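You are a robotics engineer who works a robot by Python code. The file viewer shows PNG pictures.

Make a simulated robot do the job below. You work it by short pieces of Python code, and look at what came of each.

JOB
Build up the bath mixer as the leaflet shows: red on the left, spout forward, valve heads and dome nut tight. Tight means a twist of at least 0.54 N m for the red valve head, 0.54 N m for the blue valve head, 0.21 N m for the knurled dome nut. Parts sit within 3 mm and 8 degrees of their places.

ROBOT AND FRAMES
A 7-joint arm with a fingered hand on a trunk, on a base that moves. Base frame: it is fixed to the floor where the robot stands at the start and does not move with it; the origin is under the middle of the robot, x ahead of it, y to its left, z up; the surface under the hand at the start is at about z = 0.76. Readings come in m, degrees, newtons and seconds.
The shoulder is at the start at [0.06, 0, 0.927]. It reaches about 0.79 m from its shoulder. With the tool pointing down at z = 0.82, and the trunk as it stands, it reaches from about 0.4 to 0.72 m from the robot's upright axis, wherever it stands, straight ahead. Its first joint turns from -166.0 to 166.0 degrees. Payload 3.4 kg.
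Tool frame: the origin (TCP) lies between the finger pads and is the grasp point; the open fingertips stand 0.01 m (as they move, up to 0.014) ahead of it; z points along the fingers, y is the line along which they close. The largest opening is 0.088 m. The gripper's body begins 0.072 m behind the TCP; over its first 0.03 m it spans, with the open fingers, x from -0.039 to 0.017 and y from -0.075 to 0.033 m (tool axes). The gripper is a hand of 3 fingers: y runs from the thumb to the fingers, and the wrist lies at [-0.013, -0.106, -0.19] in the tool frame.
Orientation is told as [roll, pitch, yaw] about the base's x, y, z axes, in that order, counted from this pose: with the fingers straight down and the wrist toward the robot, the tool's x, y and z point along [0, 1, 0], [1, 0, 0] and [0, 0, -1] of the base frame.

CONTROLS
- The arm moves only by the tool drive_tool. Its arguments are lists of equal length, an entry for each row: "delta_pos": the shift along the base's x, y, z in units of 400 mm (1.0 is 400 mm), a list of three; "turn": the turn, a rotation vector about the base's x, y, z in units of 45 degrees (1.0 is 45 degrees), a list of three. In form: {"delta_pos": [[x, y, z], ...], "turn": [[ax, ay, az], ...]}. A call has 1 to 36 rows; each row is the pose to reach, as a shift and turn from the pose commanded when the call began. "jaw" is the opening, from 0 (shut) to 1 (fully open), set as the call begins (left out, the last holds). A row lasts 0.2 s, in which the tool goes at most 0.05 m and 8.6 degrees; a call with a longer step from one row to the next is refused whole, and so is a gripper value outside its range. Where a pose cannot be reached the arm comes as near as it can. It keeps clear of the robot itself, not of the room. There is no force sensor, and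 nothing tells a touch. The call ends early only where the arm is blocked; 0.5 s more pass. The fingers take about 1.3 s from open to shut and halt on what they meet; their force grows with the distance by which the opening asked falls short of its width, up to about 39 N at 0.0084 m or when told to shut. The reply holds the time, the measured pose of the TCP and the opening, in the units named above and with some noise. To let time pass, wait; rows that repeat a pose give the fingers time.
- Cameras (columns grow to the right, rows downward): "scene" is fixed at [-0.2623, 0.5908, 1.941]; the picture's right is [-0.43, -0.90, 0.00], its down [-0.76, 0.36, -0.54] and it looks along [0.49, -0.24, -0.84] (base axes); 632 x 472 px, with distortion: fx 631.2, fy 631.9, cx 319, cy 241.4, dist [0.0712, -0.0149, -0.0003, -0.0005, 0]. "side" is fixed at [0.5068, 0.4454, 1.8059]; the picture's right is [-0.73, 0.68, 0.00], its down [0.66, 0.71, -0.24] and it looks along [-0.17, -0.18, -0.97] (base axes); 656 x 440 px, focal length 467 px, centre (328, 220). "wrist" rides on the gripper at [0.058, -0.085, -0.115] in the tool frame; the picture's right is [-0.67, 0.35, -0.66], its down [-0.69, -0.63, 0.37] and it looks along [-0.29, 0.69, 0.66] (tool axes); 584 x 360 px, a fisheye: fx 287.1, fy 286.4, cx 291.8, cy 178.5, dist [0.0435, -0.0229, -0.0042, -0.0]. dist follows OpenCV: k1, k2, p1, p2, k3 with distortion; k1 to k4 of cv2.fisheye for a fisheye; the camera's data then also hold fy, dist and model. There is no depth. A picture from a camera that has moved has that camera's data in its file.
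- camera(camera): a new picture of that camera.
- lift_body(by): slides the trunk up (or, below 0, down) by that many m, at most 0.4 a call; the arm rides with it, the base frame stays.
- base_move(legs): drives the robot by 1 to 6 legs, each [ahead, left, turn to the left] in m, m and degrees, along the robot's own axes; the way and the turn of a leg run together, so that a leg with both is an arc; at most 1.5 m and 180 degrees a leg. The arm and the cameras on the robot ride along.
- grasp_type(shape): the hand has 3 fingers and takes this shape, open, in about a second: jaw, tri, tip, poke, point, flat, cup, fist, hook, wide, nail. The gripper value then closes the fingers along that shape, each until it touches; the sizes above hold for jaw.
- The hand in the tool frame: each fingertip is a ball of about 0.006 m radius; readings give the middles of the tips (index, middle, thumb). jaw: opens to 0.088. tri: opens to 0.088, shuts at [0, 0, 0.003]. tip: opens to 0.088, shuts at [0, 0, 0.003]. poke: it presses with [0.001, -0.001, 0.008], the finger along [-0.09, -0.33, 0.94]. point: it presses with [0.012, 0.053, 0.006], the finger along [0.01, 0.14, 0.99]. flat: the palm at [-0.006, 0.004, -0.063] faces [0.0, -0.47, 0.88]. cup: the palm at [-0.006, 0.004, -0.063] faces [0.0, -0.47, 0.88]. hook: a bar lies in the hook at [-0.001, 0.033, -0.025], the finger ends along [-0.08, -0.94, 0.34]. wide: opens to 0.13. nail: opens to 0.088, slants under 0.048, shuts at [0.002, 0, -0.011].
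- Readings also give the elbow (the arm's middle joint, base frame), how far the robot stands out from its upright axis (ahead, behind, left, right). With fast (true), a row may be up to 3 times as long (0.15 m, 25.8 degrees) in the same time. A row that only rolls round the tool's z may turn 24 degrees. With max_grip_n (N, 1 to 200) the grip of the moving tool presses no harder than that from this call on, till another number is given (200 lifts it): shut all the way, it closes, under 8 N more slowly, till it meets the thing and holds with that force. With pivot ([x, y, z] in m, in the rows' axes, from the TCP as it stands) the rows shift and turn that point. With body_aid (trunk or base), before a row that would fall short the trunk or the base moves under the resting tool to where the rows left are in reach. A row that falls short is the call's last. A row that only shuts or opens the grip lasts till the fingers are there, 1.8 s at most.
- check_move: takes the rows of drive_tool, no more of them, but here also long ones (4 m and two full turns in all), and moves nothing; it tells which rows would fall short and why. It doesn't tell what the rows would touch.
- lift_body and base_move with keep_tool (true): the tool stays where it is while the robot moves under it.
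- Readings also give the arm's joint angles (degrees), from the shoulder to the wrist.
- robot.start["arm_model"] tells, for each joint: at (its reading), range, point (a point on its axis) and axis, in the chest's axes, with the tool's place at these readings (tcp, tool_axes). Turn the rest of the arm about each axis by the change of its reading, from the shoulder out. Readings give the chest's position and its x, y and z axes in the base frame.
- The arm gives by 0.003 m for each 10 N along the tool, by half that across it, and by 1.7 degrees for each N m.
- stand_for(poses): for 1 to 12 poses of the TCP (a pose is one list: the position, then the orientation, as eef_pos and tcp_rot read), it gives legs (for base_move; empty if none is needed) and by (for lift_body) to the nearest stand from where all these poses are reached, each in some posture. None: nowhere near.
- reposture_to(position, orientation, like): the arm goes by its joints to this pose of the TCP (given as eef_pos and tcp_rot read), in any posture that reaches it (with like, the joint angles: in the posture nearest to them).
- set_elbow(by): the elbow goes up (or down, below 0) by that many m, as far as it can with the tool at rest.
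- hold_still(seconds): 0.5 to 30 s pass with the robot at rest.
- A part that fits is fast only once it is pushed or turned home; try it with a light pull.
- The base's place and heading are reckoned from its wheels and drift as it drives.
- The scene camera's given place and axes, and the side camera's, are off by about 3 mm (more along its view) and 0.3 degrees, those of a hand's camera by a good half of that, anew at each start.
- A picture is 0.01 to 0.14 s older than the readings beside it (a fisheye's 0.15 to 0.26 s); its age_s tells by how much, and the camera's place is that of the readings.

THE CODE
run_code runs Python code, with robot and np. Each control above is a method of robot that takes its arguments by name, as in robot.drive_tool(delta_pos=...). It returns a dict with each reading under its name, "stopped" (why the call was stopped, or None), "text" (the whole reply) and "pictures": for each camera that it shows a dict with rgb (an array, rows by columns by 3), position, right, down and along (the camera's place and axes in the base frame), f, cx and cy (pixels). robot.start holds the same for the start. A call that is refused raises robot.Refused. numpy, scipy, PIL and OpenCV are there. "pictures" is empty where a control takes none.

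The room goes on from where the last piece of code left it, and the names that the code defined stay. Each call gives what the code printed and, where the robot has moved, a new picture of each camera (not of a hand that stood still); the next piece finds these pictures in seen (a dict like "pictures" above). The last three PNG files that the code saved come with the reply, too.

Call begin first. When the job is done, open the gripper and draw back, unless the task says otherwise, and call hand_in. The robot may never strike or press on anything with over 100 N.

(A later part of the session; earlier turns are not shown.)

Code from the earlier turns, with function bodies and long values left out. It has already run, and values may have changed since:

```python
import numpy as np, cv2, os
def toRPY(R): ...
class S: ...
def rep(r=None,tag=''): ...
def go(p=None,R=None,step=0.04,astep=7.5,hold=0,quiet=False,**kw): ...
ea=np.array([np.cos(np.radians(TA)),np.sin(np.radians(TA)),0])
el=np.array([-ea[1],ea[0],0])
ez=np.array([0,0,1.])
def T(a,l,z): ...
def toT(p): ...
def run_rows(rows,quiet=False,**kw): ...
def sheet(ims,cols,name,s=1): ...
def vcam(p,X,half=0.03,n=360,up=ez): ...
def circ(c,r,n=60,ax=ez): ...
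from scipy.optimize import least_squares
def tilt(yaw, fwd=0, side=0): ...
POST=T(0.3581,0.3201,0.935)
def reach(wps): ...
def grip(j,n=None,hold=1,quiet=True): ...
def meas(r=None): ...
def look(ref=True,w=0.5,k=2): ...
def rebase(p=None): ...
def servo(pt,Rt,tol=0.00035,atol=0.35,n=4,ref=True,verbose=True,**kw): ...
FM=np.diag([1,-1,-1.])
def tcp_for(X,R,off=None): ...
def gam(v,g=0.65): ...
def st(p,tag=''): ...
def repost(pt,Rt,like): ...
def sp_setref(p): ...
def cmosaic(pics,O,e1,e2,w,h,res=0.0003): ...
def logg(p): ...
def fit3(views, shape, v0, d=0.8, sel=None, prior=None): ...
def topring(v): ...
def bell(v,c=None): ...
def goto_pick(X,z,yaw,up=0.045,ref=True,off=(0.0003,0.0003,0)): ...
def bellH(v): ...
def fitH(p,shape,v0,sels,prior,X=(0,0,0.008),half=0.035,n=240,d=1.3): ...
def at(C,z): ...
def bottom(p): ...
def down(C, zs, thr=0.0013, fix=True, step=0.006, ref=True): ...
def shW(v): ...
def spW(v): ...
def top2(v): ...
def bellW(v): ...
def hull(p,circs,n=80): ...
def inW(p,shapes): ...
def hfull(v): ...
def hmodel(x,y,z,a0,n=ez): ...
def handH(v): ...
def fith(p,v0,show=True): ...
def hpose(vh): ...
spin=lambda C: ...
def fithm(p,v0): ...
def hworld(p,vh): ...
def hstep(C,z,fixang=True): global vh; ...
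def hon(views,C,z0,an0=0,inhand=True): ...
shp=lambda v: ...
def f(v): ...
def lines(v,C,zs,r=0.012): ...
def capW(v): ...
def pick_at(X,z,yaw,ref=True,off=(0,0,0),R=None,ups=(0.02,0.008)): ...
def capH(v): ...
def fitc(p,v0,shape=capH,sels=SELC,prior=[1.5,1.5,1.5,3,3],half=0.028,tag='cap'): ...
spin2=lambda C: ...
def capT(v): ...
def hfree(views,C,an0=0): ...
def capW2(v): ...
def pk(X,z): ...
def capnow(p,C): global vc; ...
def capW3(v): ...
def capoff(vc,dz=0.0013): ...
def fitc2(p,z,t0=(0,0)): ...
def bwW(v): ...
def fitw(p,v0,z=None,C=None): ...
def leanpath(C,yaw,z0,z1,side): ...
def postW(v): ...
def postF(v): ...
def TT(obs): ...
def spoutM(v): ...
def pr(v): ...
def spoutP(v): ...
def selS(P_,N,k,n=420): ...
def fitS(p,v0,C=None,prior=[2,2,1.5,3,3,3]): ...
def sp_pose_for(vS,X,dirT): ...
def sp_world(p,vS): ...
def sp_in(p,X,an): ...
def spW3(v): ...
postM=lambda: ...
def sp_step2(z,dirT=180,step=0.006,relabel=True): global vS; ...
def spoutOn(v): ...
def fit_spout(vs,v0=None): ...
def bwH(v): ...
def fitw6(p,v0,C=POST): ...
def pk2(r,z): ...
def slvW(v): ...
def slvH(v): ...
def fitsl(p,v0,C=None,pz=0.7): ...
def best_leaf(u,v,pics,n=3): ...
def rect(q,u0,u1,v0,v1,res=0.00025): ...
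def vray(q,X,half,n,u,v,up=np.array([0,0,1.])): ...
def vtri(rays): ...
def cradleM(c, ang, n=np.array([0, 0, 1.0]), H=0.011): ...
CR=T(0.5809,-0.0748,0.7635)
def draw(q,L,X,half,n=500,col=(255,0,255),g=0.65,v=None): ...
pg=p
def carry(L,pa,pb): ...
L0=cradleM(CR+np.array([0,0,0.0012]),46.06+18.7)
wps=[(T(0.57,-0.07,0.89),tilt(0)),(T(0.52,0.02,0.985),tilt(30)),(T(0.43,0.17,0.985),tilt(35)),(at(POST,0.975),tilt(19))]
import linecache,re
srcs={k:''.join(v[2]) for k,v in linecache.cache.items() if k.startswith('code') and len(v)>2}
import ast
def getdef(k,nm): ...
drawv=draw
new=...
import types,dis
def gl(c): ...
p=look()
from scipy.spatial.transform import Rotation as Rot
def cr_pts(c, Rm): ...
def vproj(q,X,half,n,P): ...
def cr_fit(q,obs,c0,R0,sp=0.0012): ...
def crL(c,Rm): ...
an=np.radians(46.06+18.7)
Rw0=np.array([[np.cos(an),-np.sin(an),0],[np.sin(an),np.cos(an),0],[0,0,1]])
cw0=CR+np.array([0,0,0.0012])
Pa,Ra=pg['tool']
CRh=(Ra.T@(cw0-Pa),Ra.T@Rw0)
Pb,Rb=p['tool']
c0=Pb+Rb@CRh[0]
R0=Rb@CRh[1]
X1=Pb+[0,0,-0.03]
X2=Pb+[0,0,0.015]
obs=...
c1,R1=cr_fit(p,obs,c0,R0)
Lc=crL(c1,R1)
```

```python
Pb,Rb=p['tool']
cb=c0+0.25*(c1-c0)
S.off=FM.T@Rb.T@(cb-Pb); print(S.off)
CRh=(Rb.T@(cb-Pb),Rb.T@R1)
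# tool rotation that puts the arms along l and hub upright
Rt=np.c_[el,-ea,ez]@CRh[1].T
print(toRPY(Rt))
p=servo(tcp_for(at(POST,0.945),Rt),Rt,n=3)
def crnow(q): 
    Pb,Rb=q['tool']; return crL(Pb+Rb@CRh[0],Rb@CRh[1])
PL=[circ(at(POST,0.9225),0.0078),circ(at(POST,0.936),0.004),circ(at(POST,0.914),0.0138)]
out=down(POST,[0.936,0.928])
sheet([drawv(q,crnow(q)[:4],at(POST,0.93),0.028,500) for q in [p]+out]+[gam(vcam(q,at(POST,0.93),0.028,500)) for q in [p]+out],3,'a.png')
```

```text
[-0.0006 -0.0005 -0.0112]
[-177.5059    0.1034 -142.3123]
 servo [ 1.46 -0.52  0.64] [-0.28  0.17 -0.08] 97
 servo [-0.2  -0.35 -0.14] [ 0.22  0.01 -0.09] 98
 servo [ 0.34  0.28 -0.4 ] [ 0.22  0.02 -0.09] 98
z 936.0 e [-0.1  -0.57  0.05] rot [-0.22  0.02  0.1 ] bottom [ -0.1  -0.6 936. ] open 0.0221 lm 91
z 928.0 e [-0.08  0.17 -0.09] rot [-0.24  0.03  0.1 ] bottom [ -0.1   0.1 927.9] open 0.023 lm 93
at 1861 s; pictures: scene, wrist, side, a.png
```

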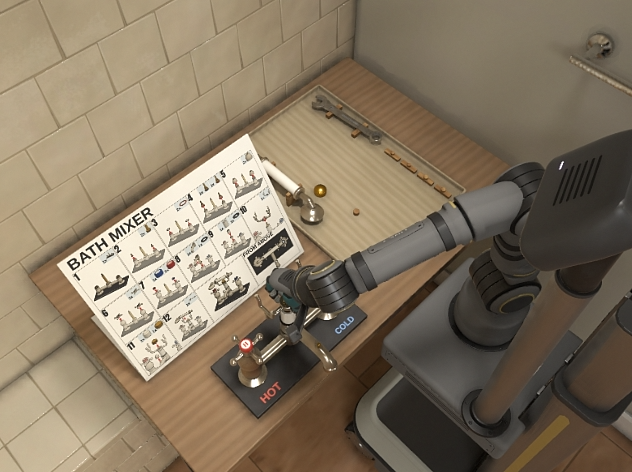

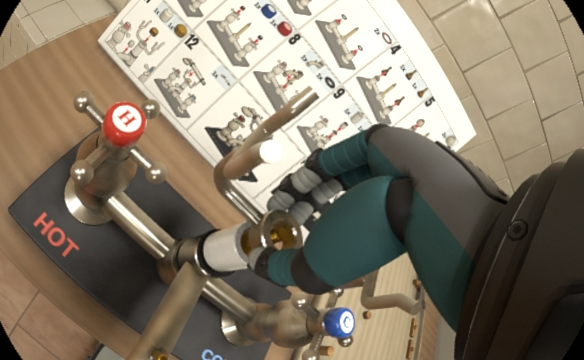

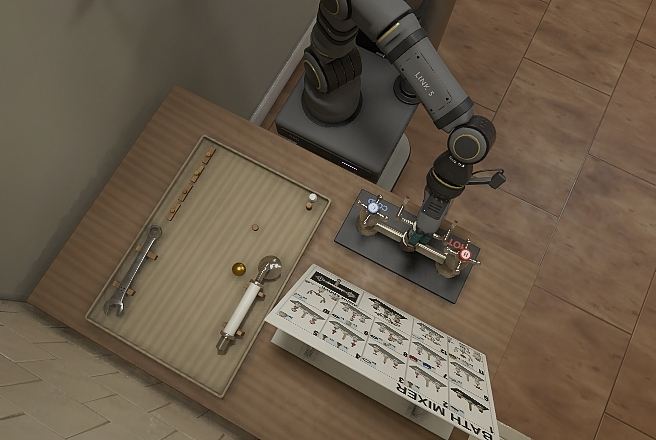

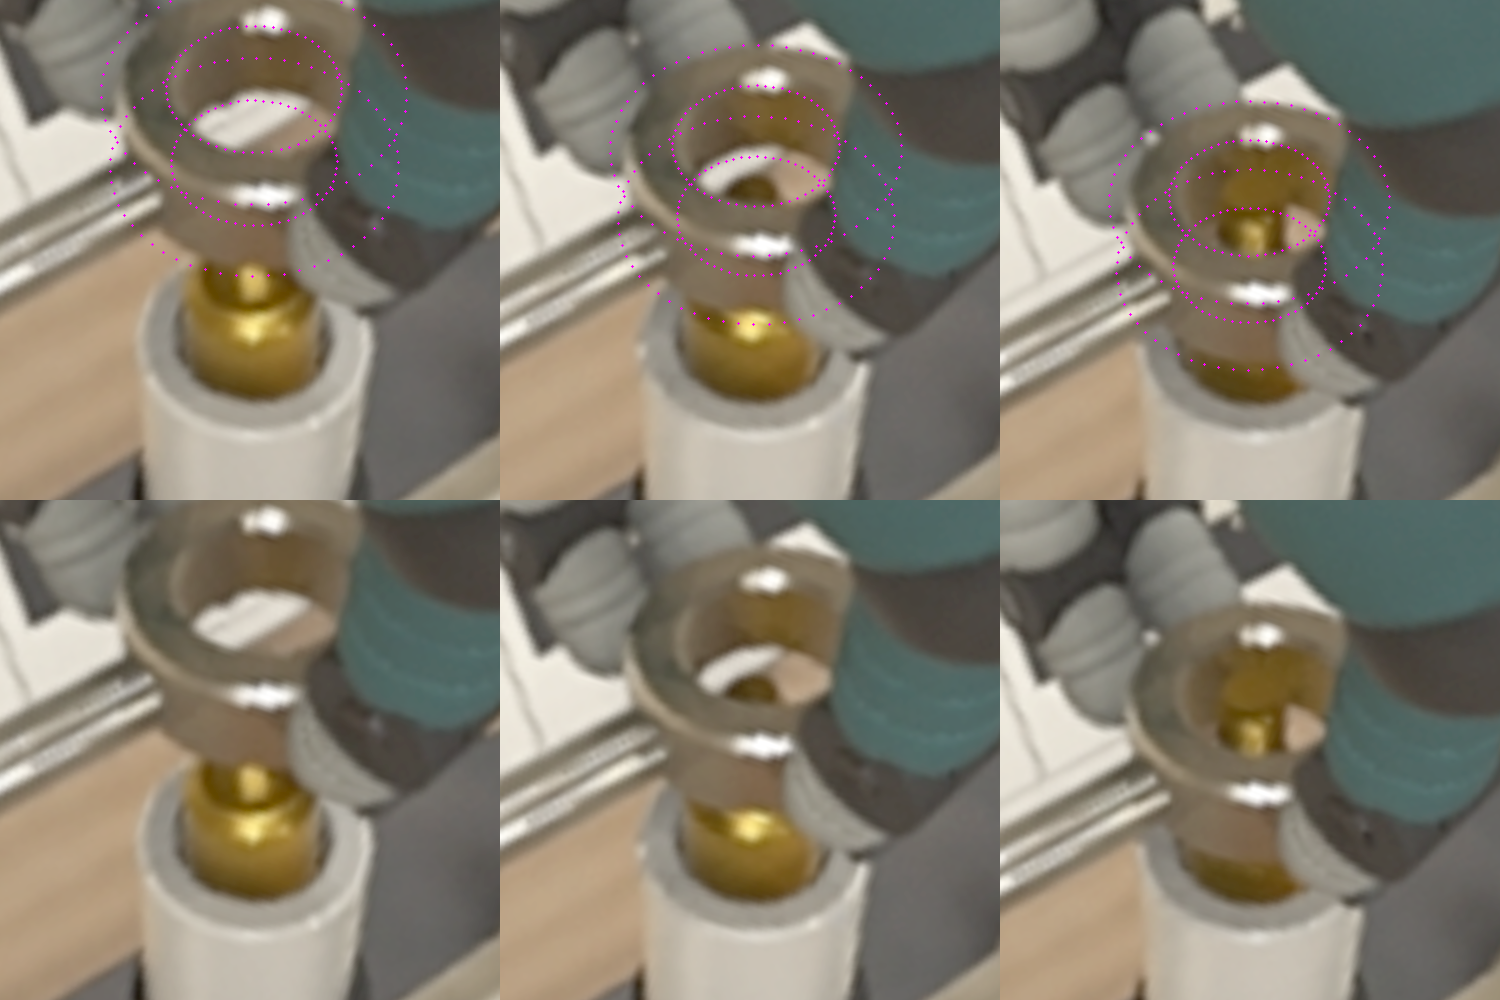

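```python
q=out[-1]; f_=at(POST,0.93)-q['position']; r_=np.cross(f_,ez); r_/=np.linalg.norm(r_)
Pb,Rb=q['tool']; CRh=(CRh[0]+Rb.T@r_*0.0007,CRh[1]); S.off=FM.T@CRh[0]
out=down(POST,[0.9245,0.922,0.9195,0.917,0.9145,0.9125,0.911],thr=0.0012)
sheet([drawv(q,crnow(q)[:4],at(POST,0.925),0.028,400) for q in out],4,'a.png')
```

```text
z 924.5 e [-0.57 -0.01  0.5 ] rot [-0.22  0.02  0.11] bottom [ -0.6  -0.  925. ] open 0.0222 lm 93
z 922.0 e [-0.19  0.5   0.63] rot [-0.21  0.06  0.11] bottom [ -0.2   0.5 922.6] open 0.0237 lm 94
z 919.5 e [-0.09  0.6   1.05] rot [-0.17  0.04  0.1 ] bottom [ -0.1   0.6 920.6] open 0.0235 lm 88
z 917.0 e [-0.07  0.91  1.15] rot [-0.18  0.06  0.08] bottom [ -0.1   0.9 918.2] open 0.0224 lm 87
z 914.5 e [-0.63  0.28  1.94] rot [-0.12 -0.02  0.09] bottom [ -0.6   0.3 916.4] open 0.0213 lm 91
contact
at 1868 s; pictures: scene, wrist, side, a.png
```

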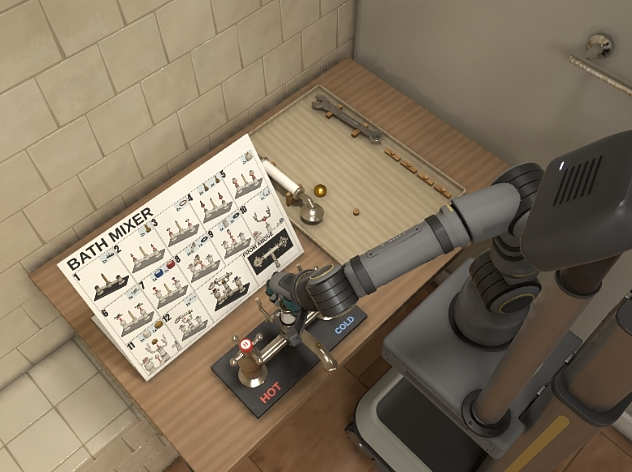

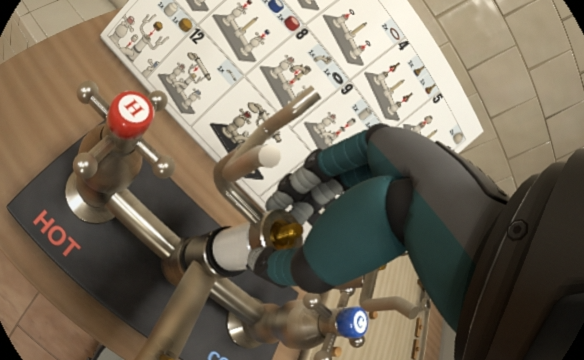

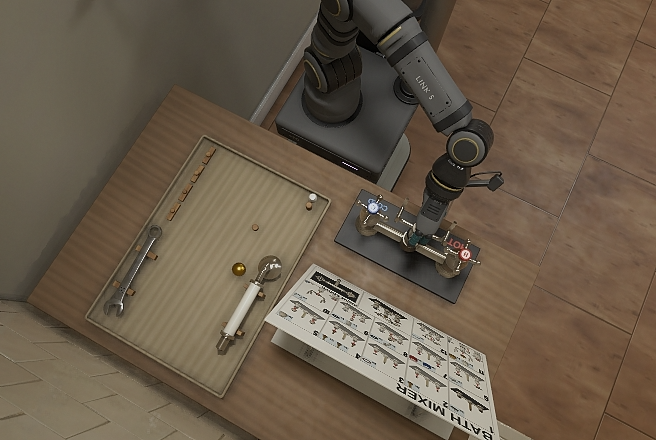

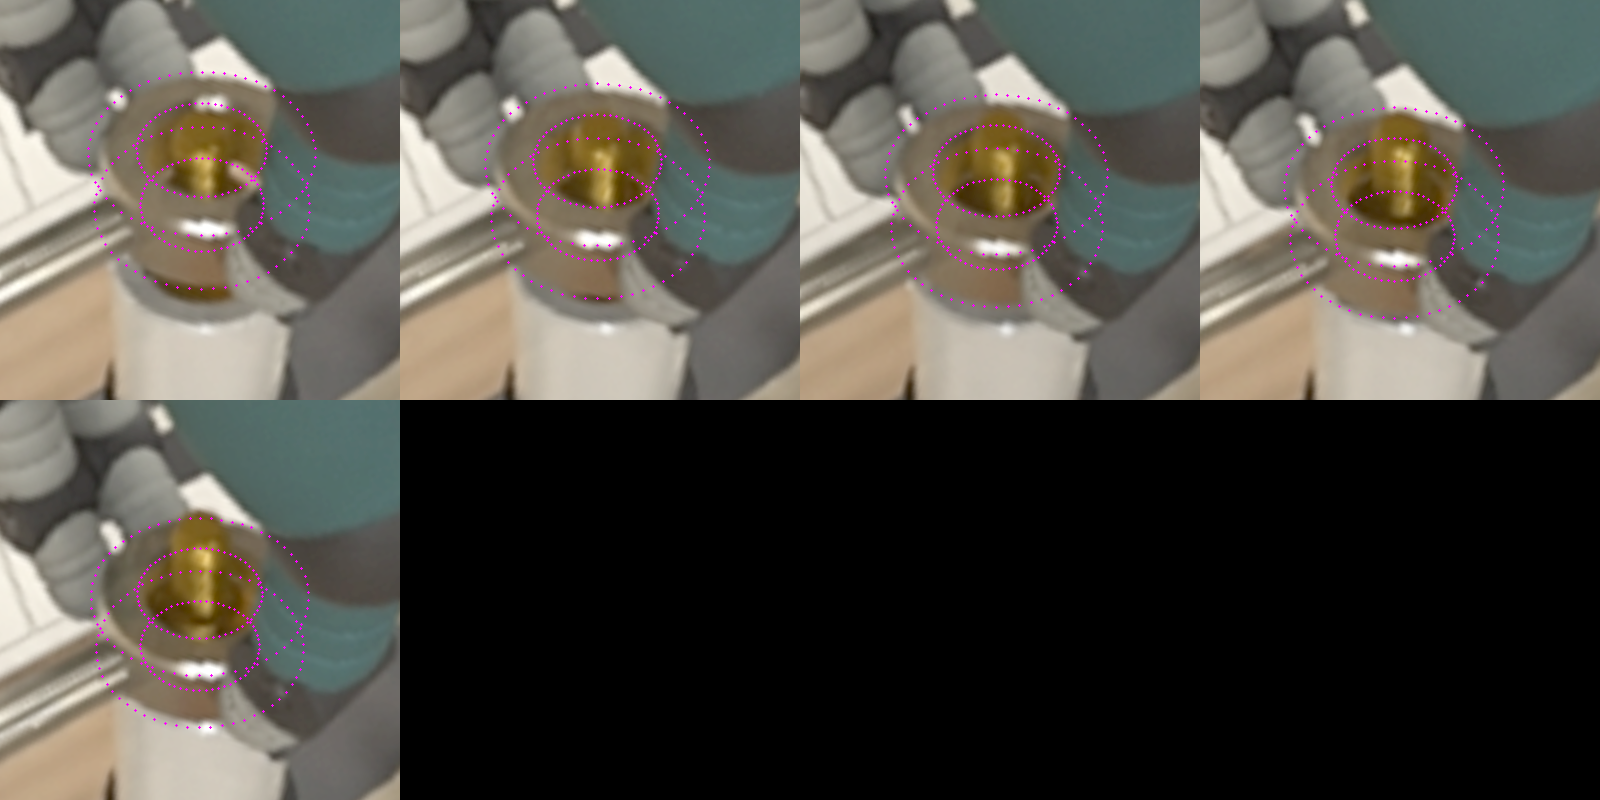

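```python
go(S.p+np.array([0,0,-0.0015]),S.R,quiet=True); p=look(); st(p)
Ls=crL(at(POST,0.9145),np.c_[el,-ea,ez])
X2=at(POST,0.94)
sheet([drawv(p,Ls,at(POST,0.92),0.028,700),drawv(p,Ls,X2,0.08,700)],2,'a.png')
print({k:vproj(p,X2,0.08,700,v).round() for k,v in cr_pts(at(POST,0.9145),np.c_[el,-ea,ez]).items()})
```

```text
yaw 18.6 e [-0.29  0.66  2.42] rot [-0.11 -0.05  0.07] bottom z 915.4 open 0.0225 lm 92
{'hub': array([350., 394.]), 'A': array([ 50., 218.]), 'B': array([161., 361.]), 'C': array([612., 163.]), 'D': array([452.,  96.])}
at 1869 s; pictures: scene, wrist, side, a.png
```

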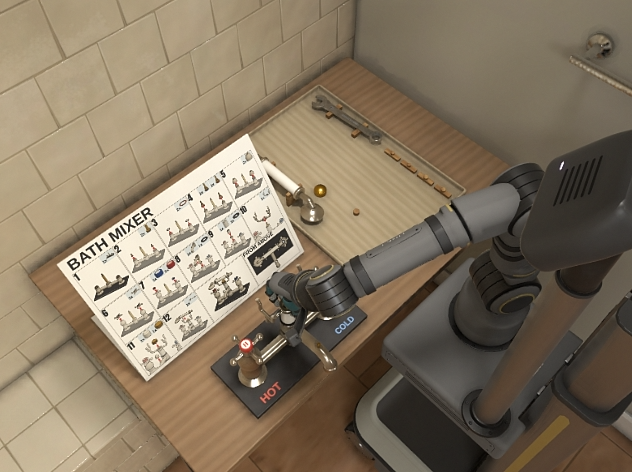

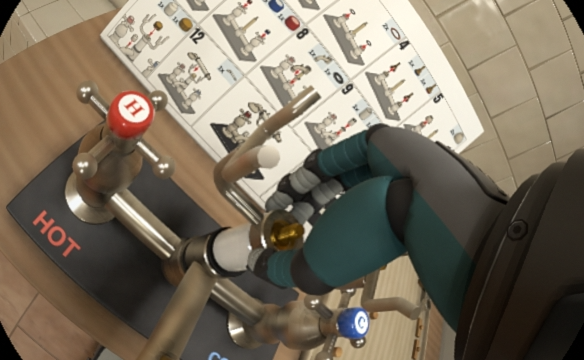

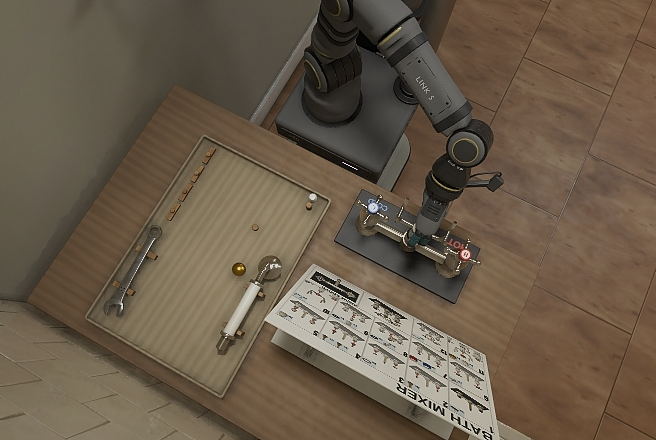

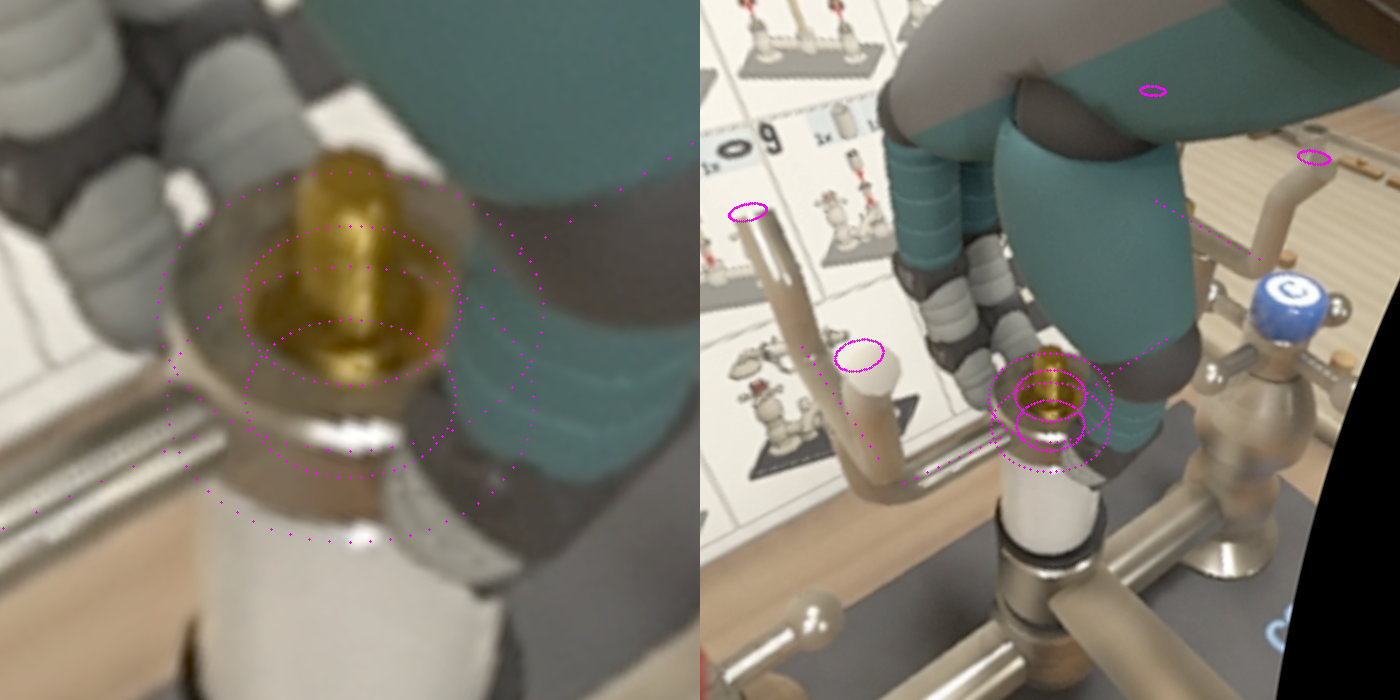

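```python
go(S.p+np.array([0,0,0.0015]),S.R,quiet=True)
grip(0.48,hold=2)
p=look(); st(p)
go(S.p+np.array([0,0,0.03]),S.R,step=0.015,quiet=True)
p1=look()
go(S.p+np.array([0,0,0.055]),S.R,quiet=True)
p2=look()
go(T(0.375,0.32,1.012),tilt(60),quiet=True); p3=look()
go(T(0.375,0.33,1.012),tilt(100),quiet=True); p4=look()
VD=[p1,p2,p3,p4]
sheet([drawv(q,Ls,at(POST,0.945),0.075,500) for q in VD],2,'a.png')
```

```text
yaw 18.6 e [ 0.62 -0.01  0.18] rot [-0.23  0.03  0.09] bottom z 914.7 open 0.041 lm 90
 t 1876.8 pos [0.2393, 0.4209, 1.011] rot [-26.4, 34.1, 10.2] open 0.0423 err mm [-10.4  -3.6  -1.2] deg [-41.   13.  -39.9] q [-65.6, 34.6, -20.3, 46.0, -5.3, 115.2, 38.7] 
time_s: 1876.8
eef_pos: [0.2393, 0.4209, 1.011]
tcp_rot: [-26.4, 34.1, 10.2]
opening: 0.0423
shape: tri
fingertips: [[0.0068, 0.0272, 0.0033], [-0.0066, 0.0271, 0.0031], [-0.0002, -0.0286, 0.002]]
joint angles: [-65.6, 34.6, -20.3, 46.0, -5.3, 115.2, 38.7]
elbow: [0.1377, 0.2115, 1.127]
out of reach, approached as far as the arm can: row 6 (row 6: joint 6 at its end (1 is at the shoulder); short by 0.001 m and 3.0 degrees)
joints allow a turn about the tool's z of: [0.0, -110.0]
trunk travel left (down, up): [-0.402, 0.188]
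robot x, y, heading: [0.0557, 0.0202, 19.1]
stands out: [0.379, 0.275, 0.454, 0.281]
chest position: [0.0538, 0.0199, 0.9295]
chest axes: [[0.9465, 0.3227, 0.0005], [-0.3227, 0.9465, -0.0012], [-0.0008, 0.001, 1.0]]
Traceback (most recent call last):
  File "code241", line 8, in <module>
    go(T(0.375,0.32,1.012),tilt(60),quiet=True); p3=look()
    ~~^^^^^^^^^^^^^^^^^^^^^^^^^^^^^^^^^^^^^^^^^
  File "code4", line 41, in go
    return run_rows(rows,quiet,**kw)
  File "code8", line 8, in run_rows
    rep(r); print(r['text']); S.p,S.R=meas(r); raise Stop(str(r['stopped']))
                                               ^^^^^^^^^^^^^^^^^^^^^^^^^^^^^
Stop: None
at 1877 s; pictures: scene, wrist, side
```

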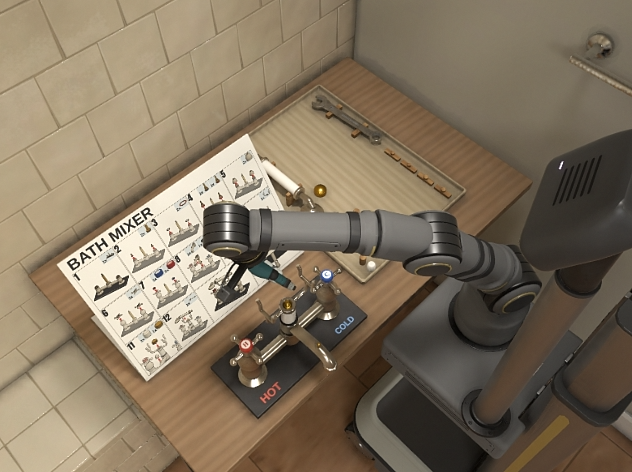

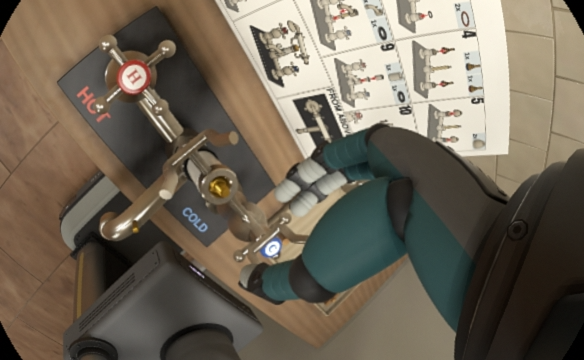

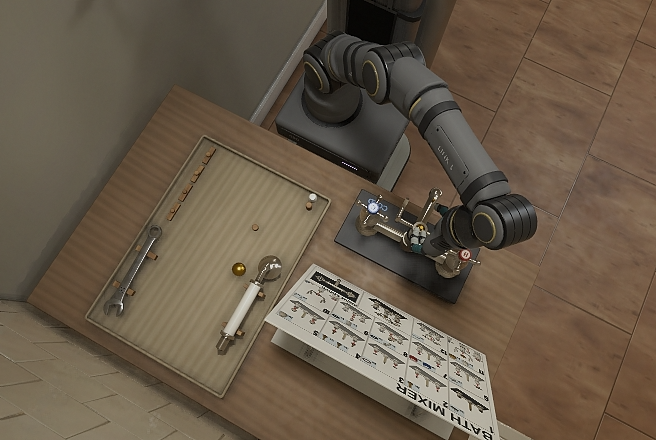

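```python
srcs={k:''.join(v[2]) for k,v in linecache.cache.items() if k.startswith('code') and len(v)>2}
def assigned(src):
    t=ast.parse(src); out_=set()
    def walk(n_):
        for c_ in ast.iter_child_nodes(n_):
            if isinstance(c_,(ast.FunctionDef,ast.ClassDef)): out_.add(c_.name); continue
            if isinstance(c_,(ast.Lambda,ast.ListComp,ast.DictComp,ast.SetComp,ast.GeneratorExp)): continue
            if isinstance(c_,ast.Name) and isinstance(c_.ctx,ast.Store): out_.add(c_.id)
            walk(c_)
    walk(t); return out_
newn=set()
for k_,s_ in srcs.items():
    if k_[4:].isdigit() and int(k_[4:])>=219: newn|=assigned(s_)
USED={}
for nm_,f_ in list(globals().items()):
    if isinstance(f_,types.FunctionType) and f_.__code__.co_filename.startswith('code') and int(f_.__code__.co_filename[4:])<219:
        for g_ in gl(f_.__code__): USED.setdefault(g_,[]).append(nm_)
for g_ in sorted(newn&set(USED)): print(g_,USED[g_])
import builtins
print('PROTECTED',sorted(g_ for g_ in USED if not hasattr(builtins,g_) and not callable(globals().get(g_))))
for k_,s_ in srcs.items():
    for ln in s_.splitlines():
        if re.search(r'(^|;\s*)R0\s*=',ln): print(k_,ln[:150])
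```

```text
R0 ['RPY', 'toRPY', 'tilt']
draw ['drawhex', 'sp_view', 'sp_ring_ov', 'lines', 'pr']
ims ['dofit']
rect ['tracks', 'mosaic', 'refine', 'sweep', 'cmosaic']
PROTECTED ['BIAS', 'COLD', 'FEAT', 'FIT', 'FM', 'GP', 'HM', 'IT', 'Image', 'JA', 'JAW', 'JC', 'JD', 'JP', 'LM', 'MR', 'MT', 'PLANES', 'POST', 'QR', 'R0', 'Rp', 'SELC', 'SELH', 'SH', 'SLH', 'SV', 'TA', 'TA0', 'TCP0', 'TR1', 'XC', 'cdir', 'cv2', 'ea', 'el', 'ez', 'hd', 'ims', 'np', 'prong', 'q0', 'robot', 'tipo', 'vS', 'vc', 'vh', 'vv', 'zb', 'zs_']
code4 R0=np.array([[0,1,0],[1,0,0],[0,0,-1.]])
code237 Pb,Rb=p['tool']; c0=Pb+Rb@CRh[0]; R0=Rb@CRh[1]
at 1877 s; pictures: none, as the robot has not moved
```

```python
R0=np.array([[0,1,0],[1,0,0],[0,0,-1.]])
_KEEP={k_:globals()[k_] for k_ in USED if k_ in globals() and k_ not in('ims','S')}
def guard():
    bad=[k_ for k_,v_ in _KEEP.items() if globals().get(k_) is not v_]
    if bad: raise RuntimeError('overwritten: %s'%bad)
_rr=run_rows
def run_rows(*a,**k):
    guard(); return _rr(*a,**k)
_KEEP['run_rows']=run_rows
S.p,S.R=meas(S.last)
print(toRPY(S.R))
p5=look(); print(p5['nlm'],toT(p5['tool'][0]))
print(reach([(S.p+np.array([0,0,0.01]),tilt(30))]))
sheet([drawv(q,Ls,at(POST,0.945),0.075,500) for q in (p1,p2,p5)],3,'a.png')
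```

```text
[-26.4     34.1      9.9722]
94 [0.3642 0.3219 1.0113]
(True, 'every row is in reach\nfingertips at the last pose, as now bent (base frame): [[0.258, 0.44, 1.018], [0.265, 0.428, 1.018], [0.215, 0.406, 1.02]]')
at 1877 s; pictures: scene, wrist, side, a.png
```

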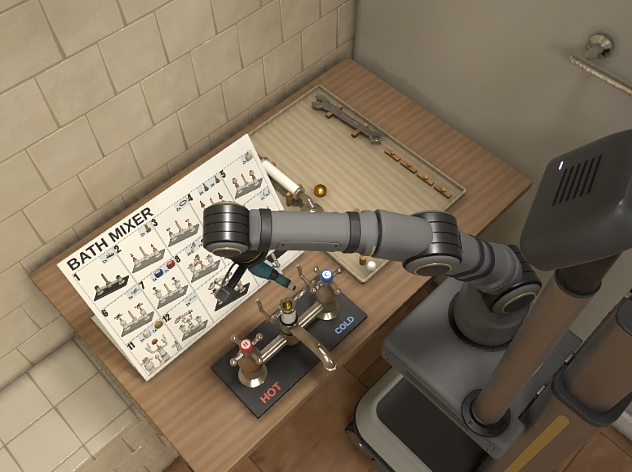

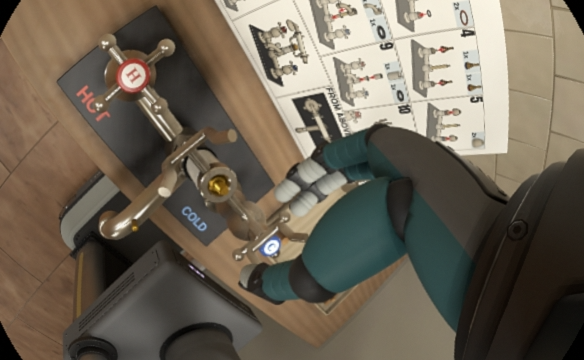

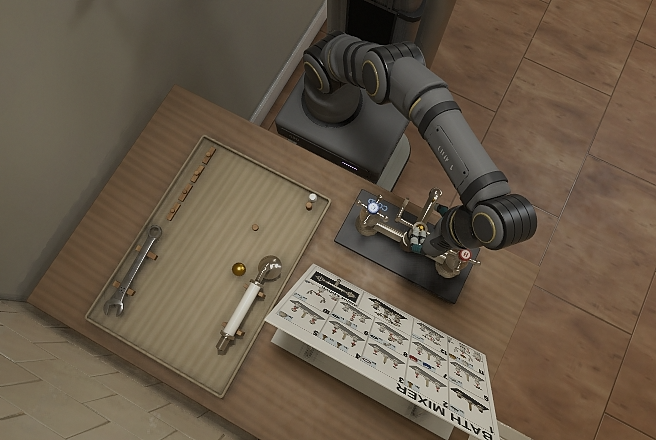

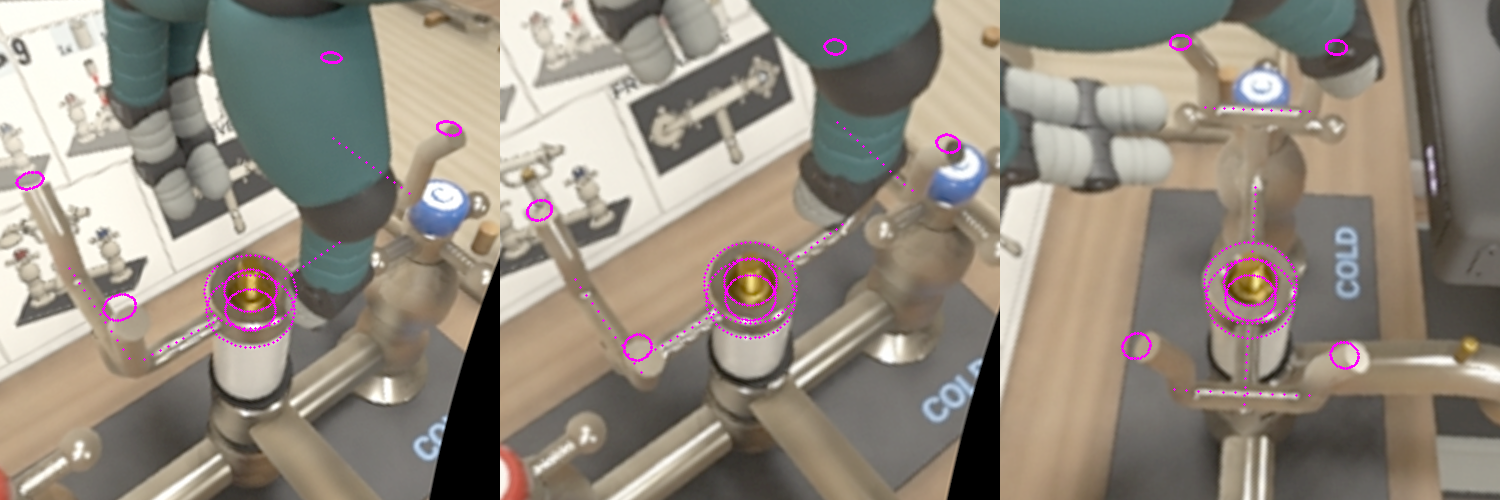

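```python
go(S.p+np.array([0,0,0.012]),tilt(30))
wps=[(T(0.33,0.32,1.02),tilt(60)),(T(0.285,0.32,1.02),tilt(100)),(T(0.279,0.32,0.95),tilt(105))]
print(reach(wps))
VP=[]
for w_ in wps:
    go(*w_); VP.append(look())
PIN=T(0.2788,0.3201,0.885)
sheet([gam(vcam(q,PIN,0.025,500)) for q in VP],3,'a.png'); print([q['nlm'] for q in VP])
```

```text
t 1879.0 pos [0.2398, 0.4214, 1.0234] rot [0.2, 0.0, 30.6] open 0.0423 err mm [0.5 0.5 0.4] deg [0.2 0.1 0.4] q [-81.1, -6.2, -16.4, 98.1, -33.1, 66.7, 60.4] 
(True, 'every row is in reach\nfingertips at the last pose, as now bent (base frame): [[0.144, 0.417, 0.948], [0.158, 0.421, 0.948], [0.166, 0.366, 0.949]]')
 t 1880.3 pos [0.2063, 0.4087, 1.0214] rot [0.3, -0.2, 60.4] open 0.0423 err mm [-0.8 -1.3  1.2] deg [0.3 0.2 0.2] q [-88.2, -16.7, -22.8, 107.5, -24.2, 54.6, 31.0] 
 t 1882.6 pos [0.1633, 0.3957, 1.0208] rot [-0.1, 0.0, 100.3] open 0.0423 err mm [-1.2  0.3  0.6] deg [ 0.  -0.1  0.1] q [-105.9, -24.3, -39.2, 109.4, -5.9, 53.9, -15.2] 
 t 1884.0 pos [0.1589, 0.3926, 0.9511] rot [-0.1, 0.1, 105.3] open 0.0423 err mm [ 0.1 -0.8  0.9] deg [-0.1 -0.1  0.1] q [-107.9, -24.7, -44.6, 121.1, -2.9, 42.8, -24.2] 
[68, 39, 24]
at 1884 s; pictures: scene, wrist, side, a.png
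```

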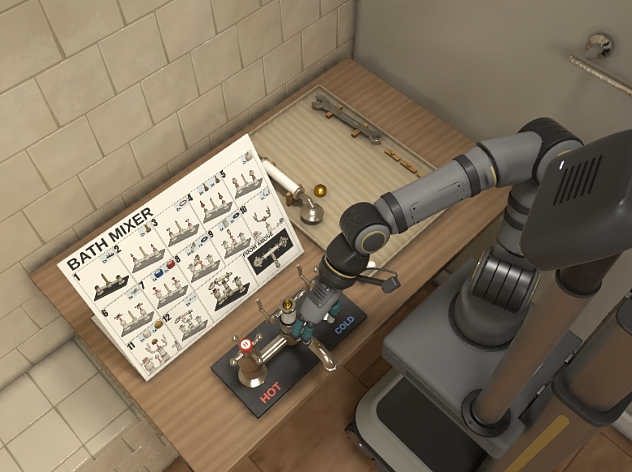

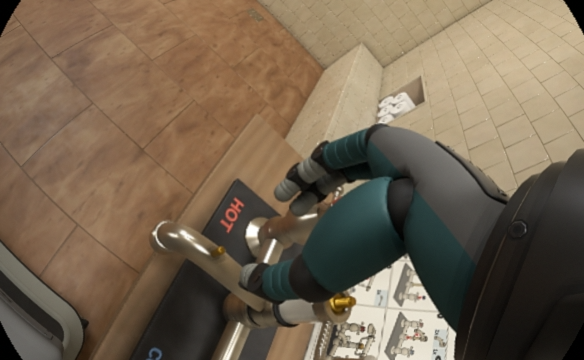

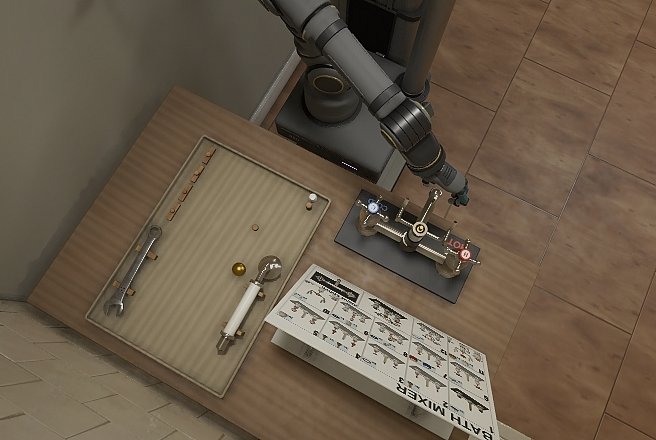

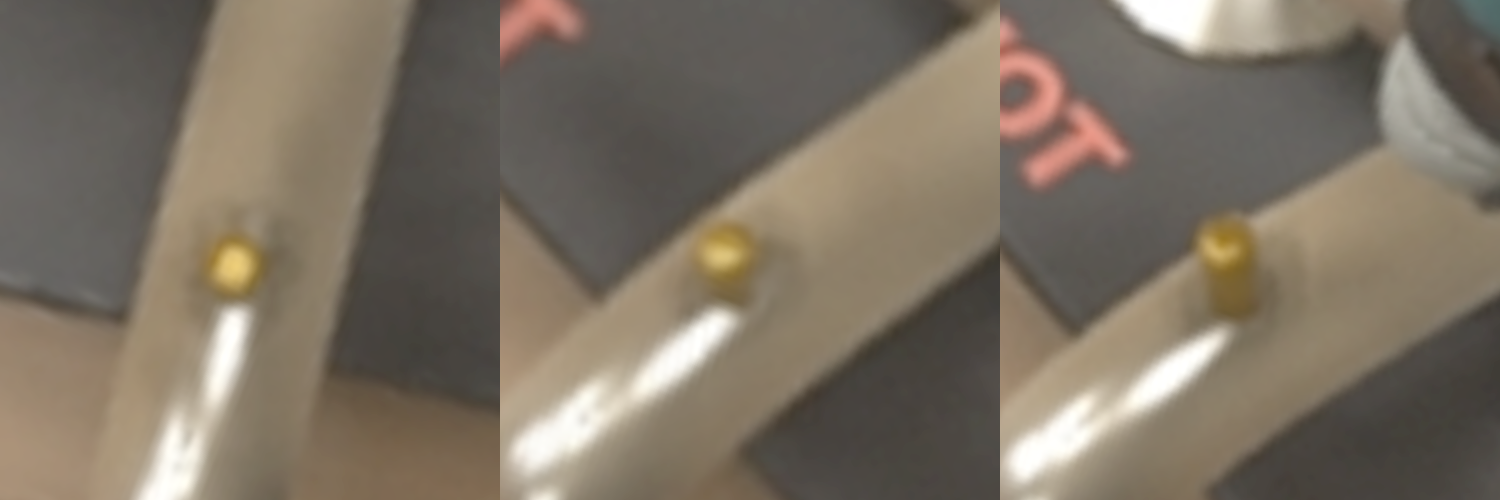

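```python
wps=[(T(0.275,0.32,0.912),tilt(105)),(T(0.270,0.295,0.905),tilt(108,25)),(T(0.275,0.32,0.93),tilt(85))]
print(reach(wps))
for w_ in wps:
    go(*w_); VP.append(look())
sheet([gam(vcam(q,PIN,0.02,500)) for q in VP],3,'a.png'); print([q['nlm'] for q in VP],[ (q['dx'][:3]*1000).round(1) for q in VP])
```

```text
(False, 'would fall short: row 2 (row 2: joint 4 at its end (1 is at the shoulder); short by 0.003 m and 2.0 degrees; another posture of the arm reaches the last pose; with body_aid the robot looks for a place from which the rows are in reach)\nfingertips at the last pose, as now bent (base frame): [[0.149, 0.419, 0.928], [0.163, 0.418, 0.928], [0.152, 0.364, 0.929]]')
 t 1885.2 pos [0.1554, 0.3893, 0.9132] rot [-0.1, 0.2, 105.3] open 0.0423 err mm [ 0.3 -2.8  1. ] deg [-0.2 -0.1  0.1] q [-110.7, -24.4, -48.3, 127.4, -3.8, 35.5, -24.5] 
 t 1886.9 pos [0.1584, 0.3688, 0.9054] rot [0.3, -23.0, 108.6] open 0.0423 err mm [-0.   2.   0.2] deg [-2.  -0.4  0.5] q [-108.8, -50.3, -57.0, 146.8, -7.1, 15.2, -39.2] 
 t 1888.9 pos [0.1538, 0.3935, 0.9322] rot [0.1, 2.4, 85.3] open 0.0423 err mm [-1.2  1.4  2. ] deg [-2.4  0.3  0.1] q [-83.9, -18.9, -19.7, 125.2, -7.0, 38.1, 1.0] 
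[68, 39, 24, 1, 9, 18] [array([-1.3,  0.1,  0.7]), array([-0.8, -0.1,  0.1]), array([0.1, 1.1, 0.3]), array([0., 0., 0.]), array([0.3, 2. , 0.3]), array([ 0.4, -0.1,  0.1])]
at 1889 s; pictures: scene, wrist, side, a.png
```

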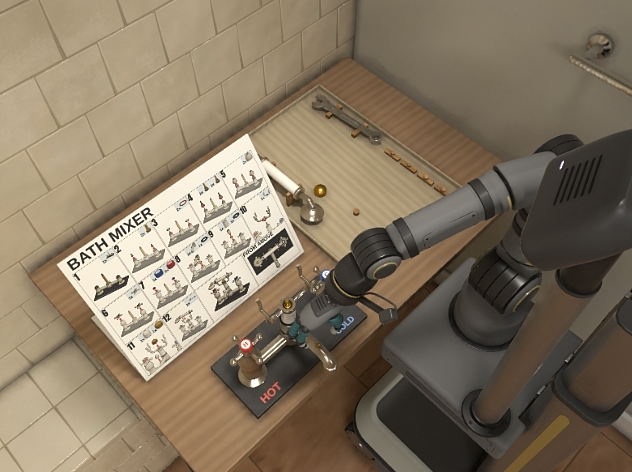

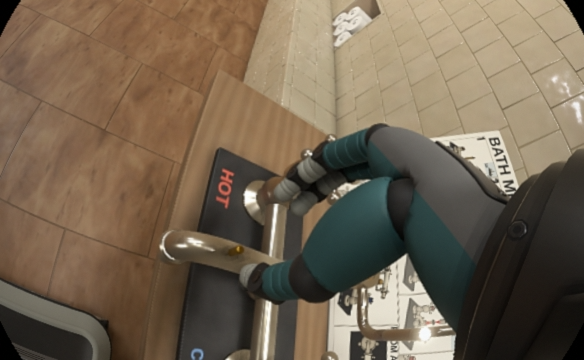

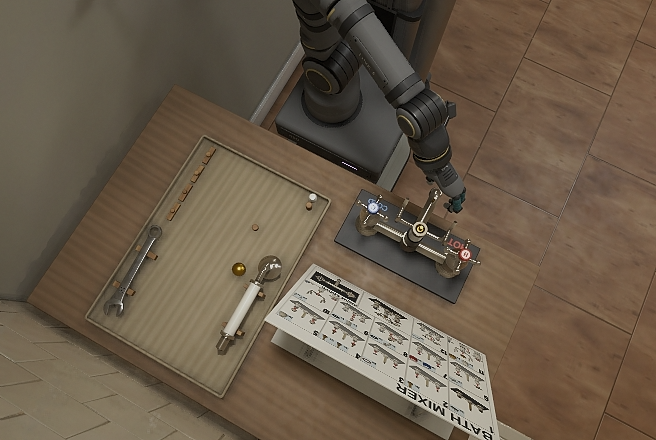

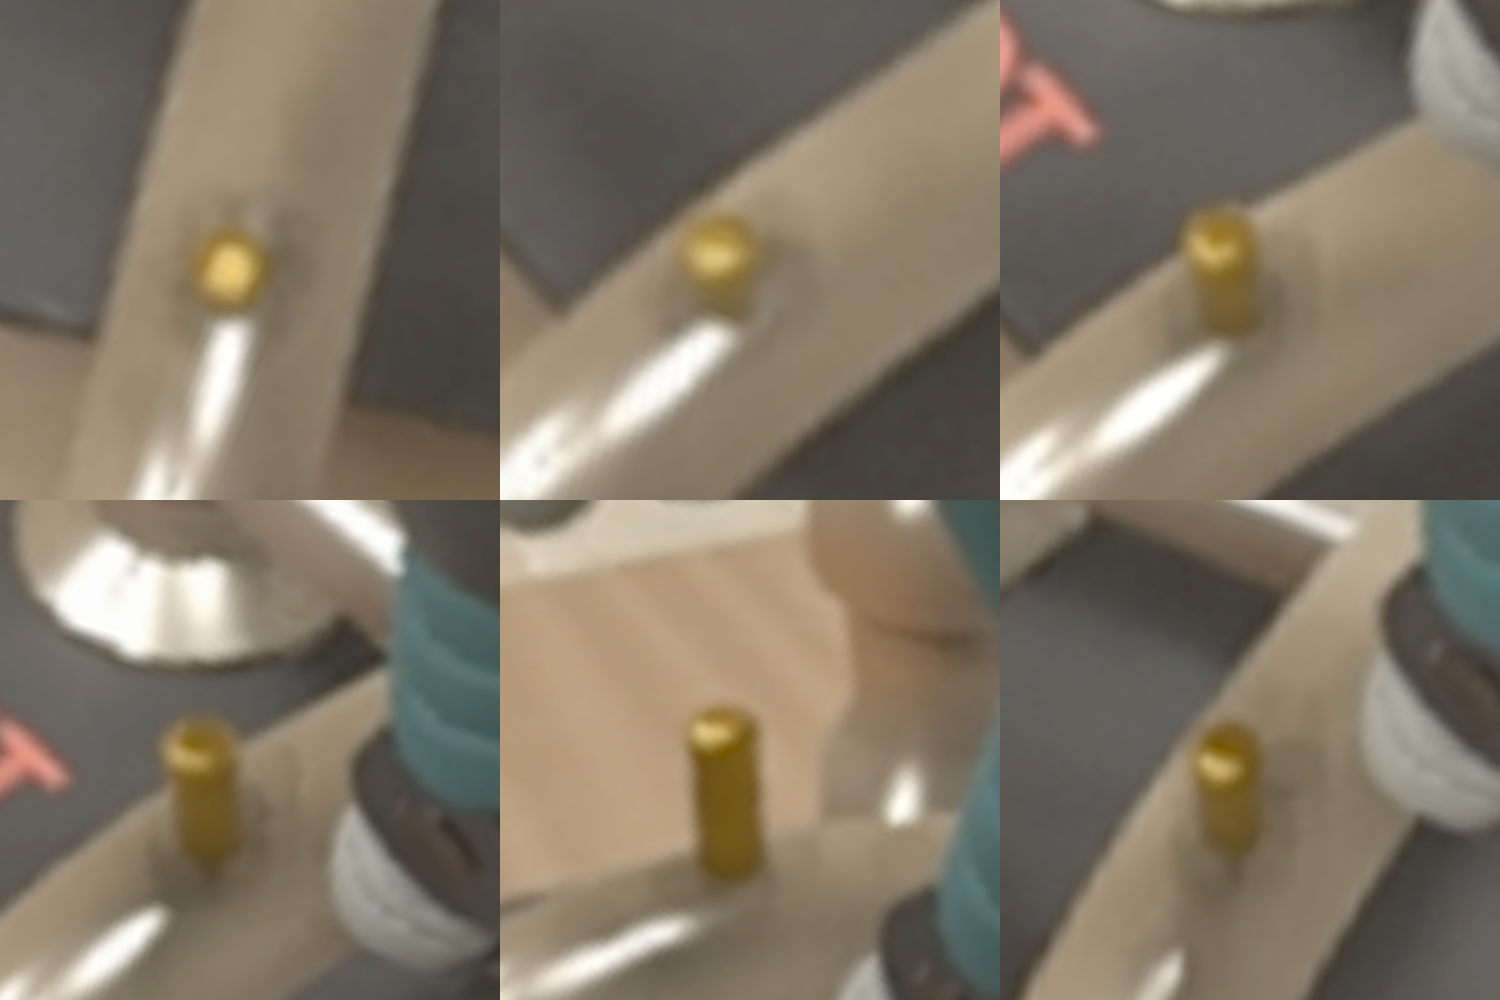

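```python
tops=[(232,270),(220,250),(219,235),(199,243),(222,222),(226,252)]
Xt,r_=vtri([vray(q,PIN,0.02,500,*uv) for i_,(q,uv) in enumerate(zip(VP,tops)) if i_!=3]); print(toT(Xt),r_)
bs={2:(228,312),4:(230,368),5:(230,332),1:(226,290)}
Xb,r_=vtri([vray(VP[i_],PIN,0.02,500,*uv) for i_,uv in bs.items()]); print(toT(Xb),r_)
rebase(VP[-1])
go(S.p+np.array([0,0,0.09]),tilt(85))
wps=[(T(0.36,0.24,1.04),tilt(85)),(T(0.46,0.12,1.03),tilt(85))]
ok=reach(wps); print(ok)
if ok[0]:
    for w_ in wps: go(*w_)
```

```text
[0.2765 0.321  0.8877] [np.float64(0.14), np.float64(0.2), np.float64(0.48), np.float64(0.26), np.float64(0.21)]
[0.2778 0.3219 0.8729] [np.float64(0.08), np.float64(0.08), np.float64(0.62), np.float64(0.49)]
 t 1890.4 pos [0.1526, 0.3946, 1.0229] rot [0.3, 0.1, 85.3] open 0.0423 err mm [-1.6  0.2  1.4] deg [-0.1  0.3  0.1] q [-82.8, -21.3, -16.8, 111.2, -6.2, 52.4, 0.9] 
(True, 'every row is in reach\nfingertips at the last pose, as now bent (base frame): [[0.39, 0.29, 1.027], [0.404, 0.289, 1.027], [0.393, 0.235, 1.028]]')
 t 1891.6 pos [0.2613, 0.3442, 1.0408] rot [0.3, 0.0, 85.4] open 0.0423 err mm [-0.1  0.2  0.6] deg [0.  0.3 0.2] q [-83.5, -26.6, -35.0, 107.7, -3.2, 59.0, -18.9] 
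 t 1893.7 pos [0.3951, 0.2612, 1.0302] rot [0.3, 0.0, 85.4] open 0.0423 err mm [ 0.2 -1.7  0. ] deg [0.  0.3 0.2] q [-91.5, -29.3, -64.0, 98.4, -2.0, 66.4, -42.2]
at 1894 s; pictures: scene, wrist, side
```

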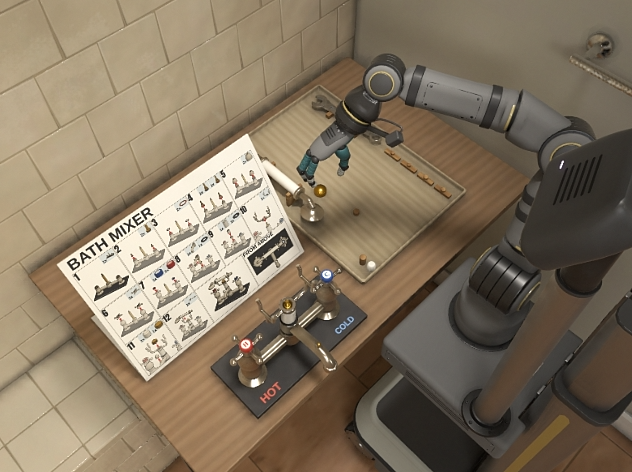

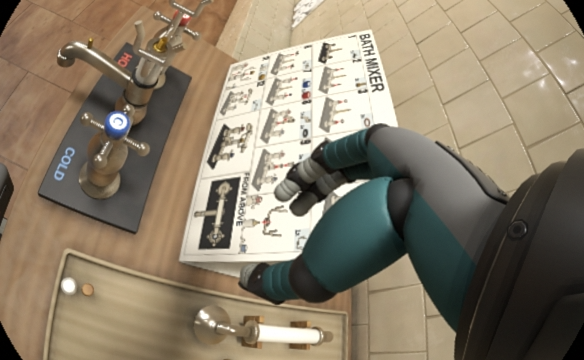

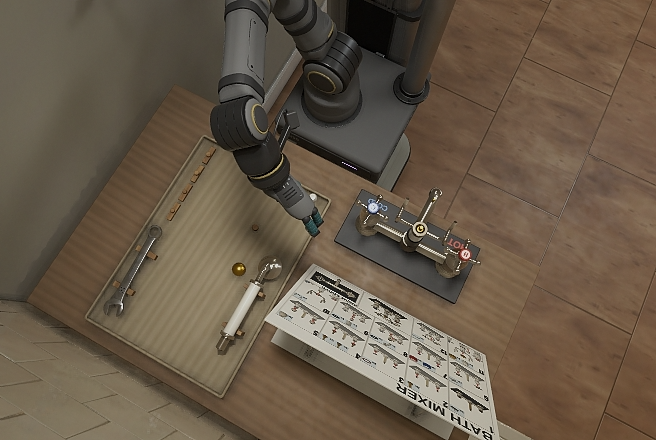

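```python
go(T(0.54,-0.03,1.05),tilt(50))
repost(T(0.56,-0.06,1.05),tilt(45),[-10,10,-15,90,10,60,-30]); rep()
KN=T(0.3612,0.0783,0.7635)
for yw in (108,90,70,125):
    print(yw,reach([(T(0.45,0.03,0.95),tilt(70)),(at(KN,0.87),tilt(yw)),(at(KN,0.78),tilt(yw))]))
```

```text
 t 1895.2 pos [0.5187, 0.1454, 1.0535] rot [0.4, 0.0, 50.2] open 0.0423 err mm [-0.6 -1.6  3.3] deg [ 0.3  0.3 -0. ] q [-89.2, -22.6, -84.3, 84.5, -3.5, 65.2, -31.9] 
 t 1898.3 pos [0.5469, 0.1256, 1.0514] rot [0.2, -0.1, 45.3] open 0.0423 err mm [-1.   0.5  1.2] deg [0.2 0.1 0.1] q [4.3, 6.8, -15.8, 79.2, 29.8, 69.2, -50.5] 
[0.1774, 0.0429, 1.1818]
 t 1898.3 pos [0.5469, 0.1256, 1.0514] rot [0.2, -0.1, 45.3] open 0.0423 err mm [-1.   0.5  1.2] deg [0.2 0.1 0.1] q [4.3, 6.8, -15.8, 79.2, 29.8, 69.2, -50.5] 
108 (True, 'every row is in reach\nfingertips at the last pose, as now bent (base frame): [[0.3, 0.215, 0.777], [0.313, 0.219, 0.777], [0.324, 0.165, 0.778]]')
90 (False, 'would fall short: row 3 (row 3: joint 4 at its end (1 is at the shoulder); short by 0.023 m and 0.0 degrees; the last pose is in reach with the trunk moved by -0.05 m; with body_aid the robot looks for a place from which the rows are in reach)\nfingertips at the last pose, as now bent (base frame): [[0.308, 0.218, 0.777], [0.322, 0.218, 0.777], [0.315, 0.163, 0.778]]')
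70 (False, 'would fall short: row 2, 3 (row 2: joint 4 at its end (1 is at the shoulder); short by 0.008 m and 0.0 degrees; the last pose is in reach with the trunk moved by -0.1 m; with body_aid the robot looks for a place from which the rows are in reach)\nfingertips at the last pose, as now bent (base frame): [[0.318, 0.219, 0.777], [0.331, 0.214, 0.777], [0.306, 0.165, 0.778]]')
125 (True, 'every row is in reach\nfingertips at the last pose, as now bent (base frame): [[0.294, 0.209, 0.777], [0.305, 0.218, 0.777], [0.331, 0.169, 0.778]]')
at 1898 s; pictures: scene, wrist, side
```

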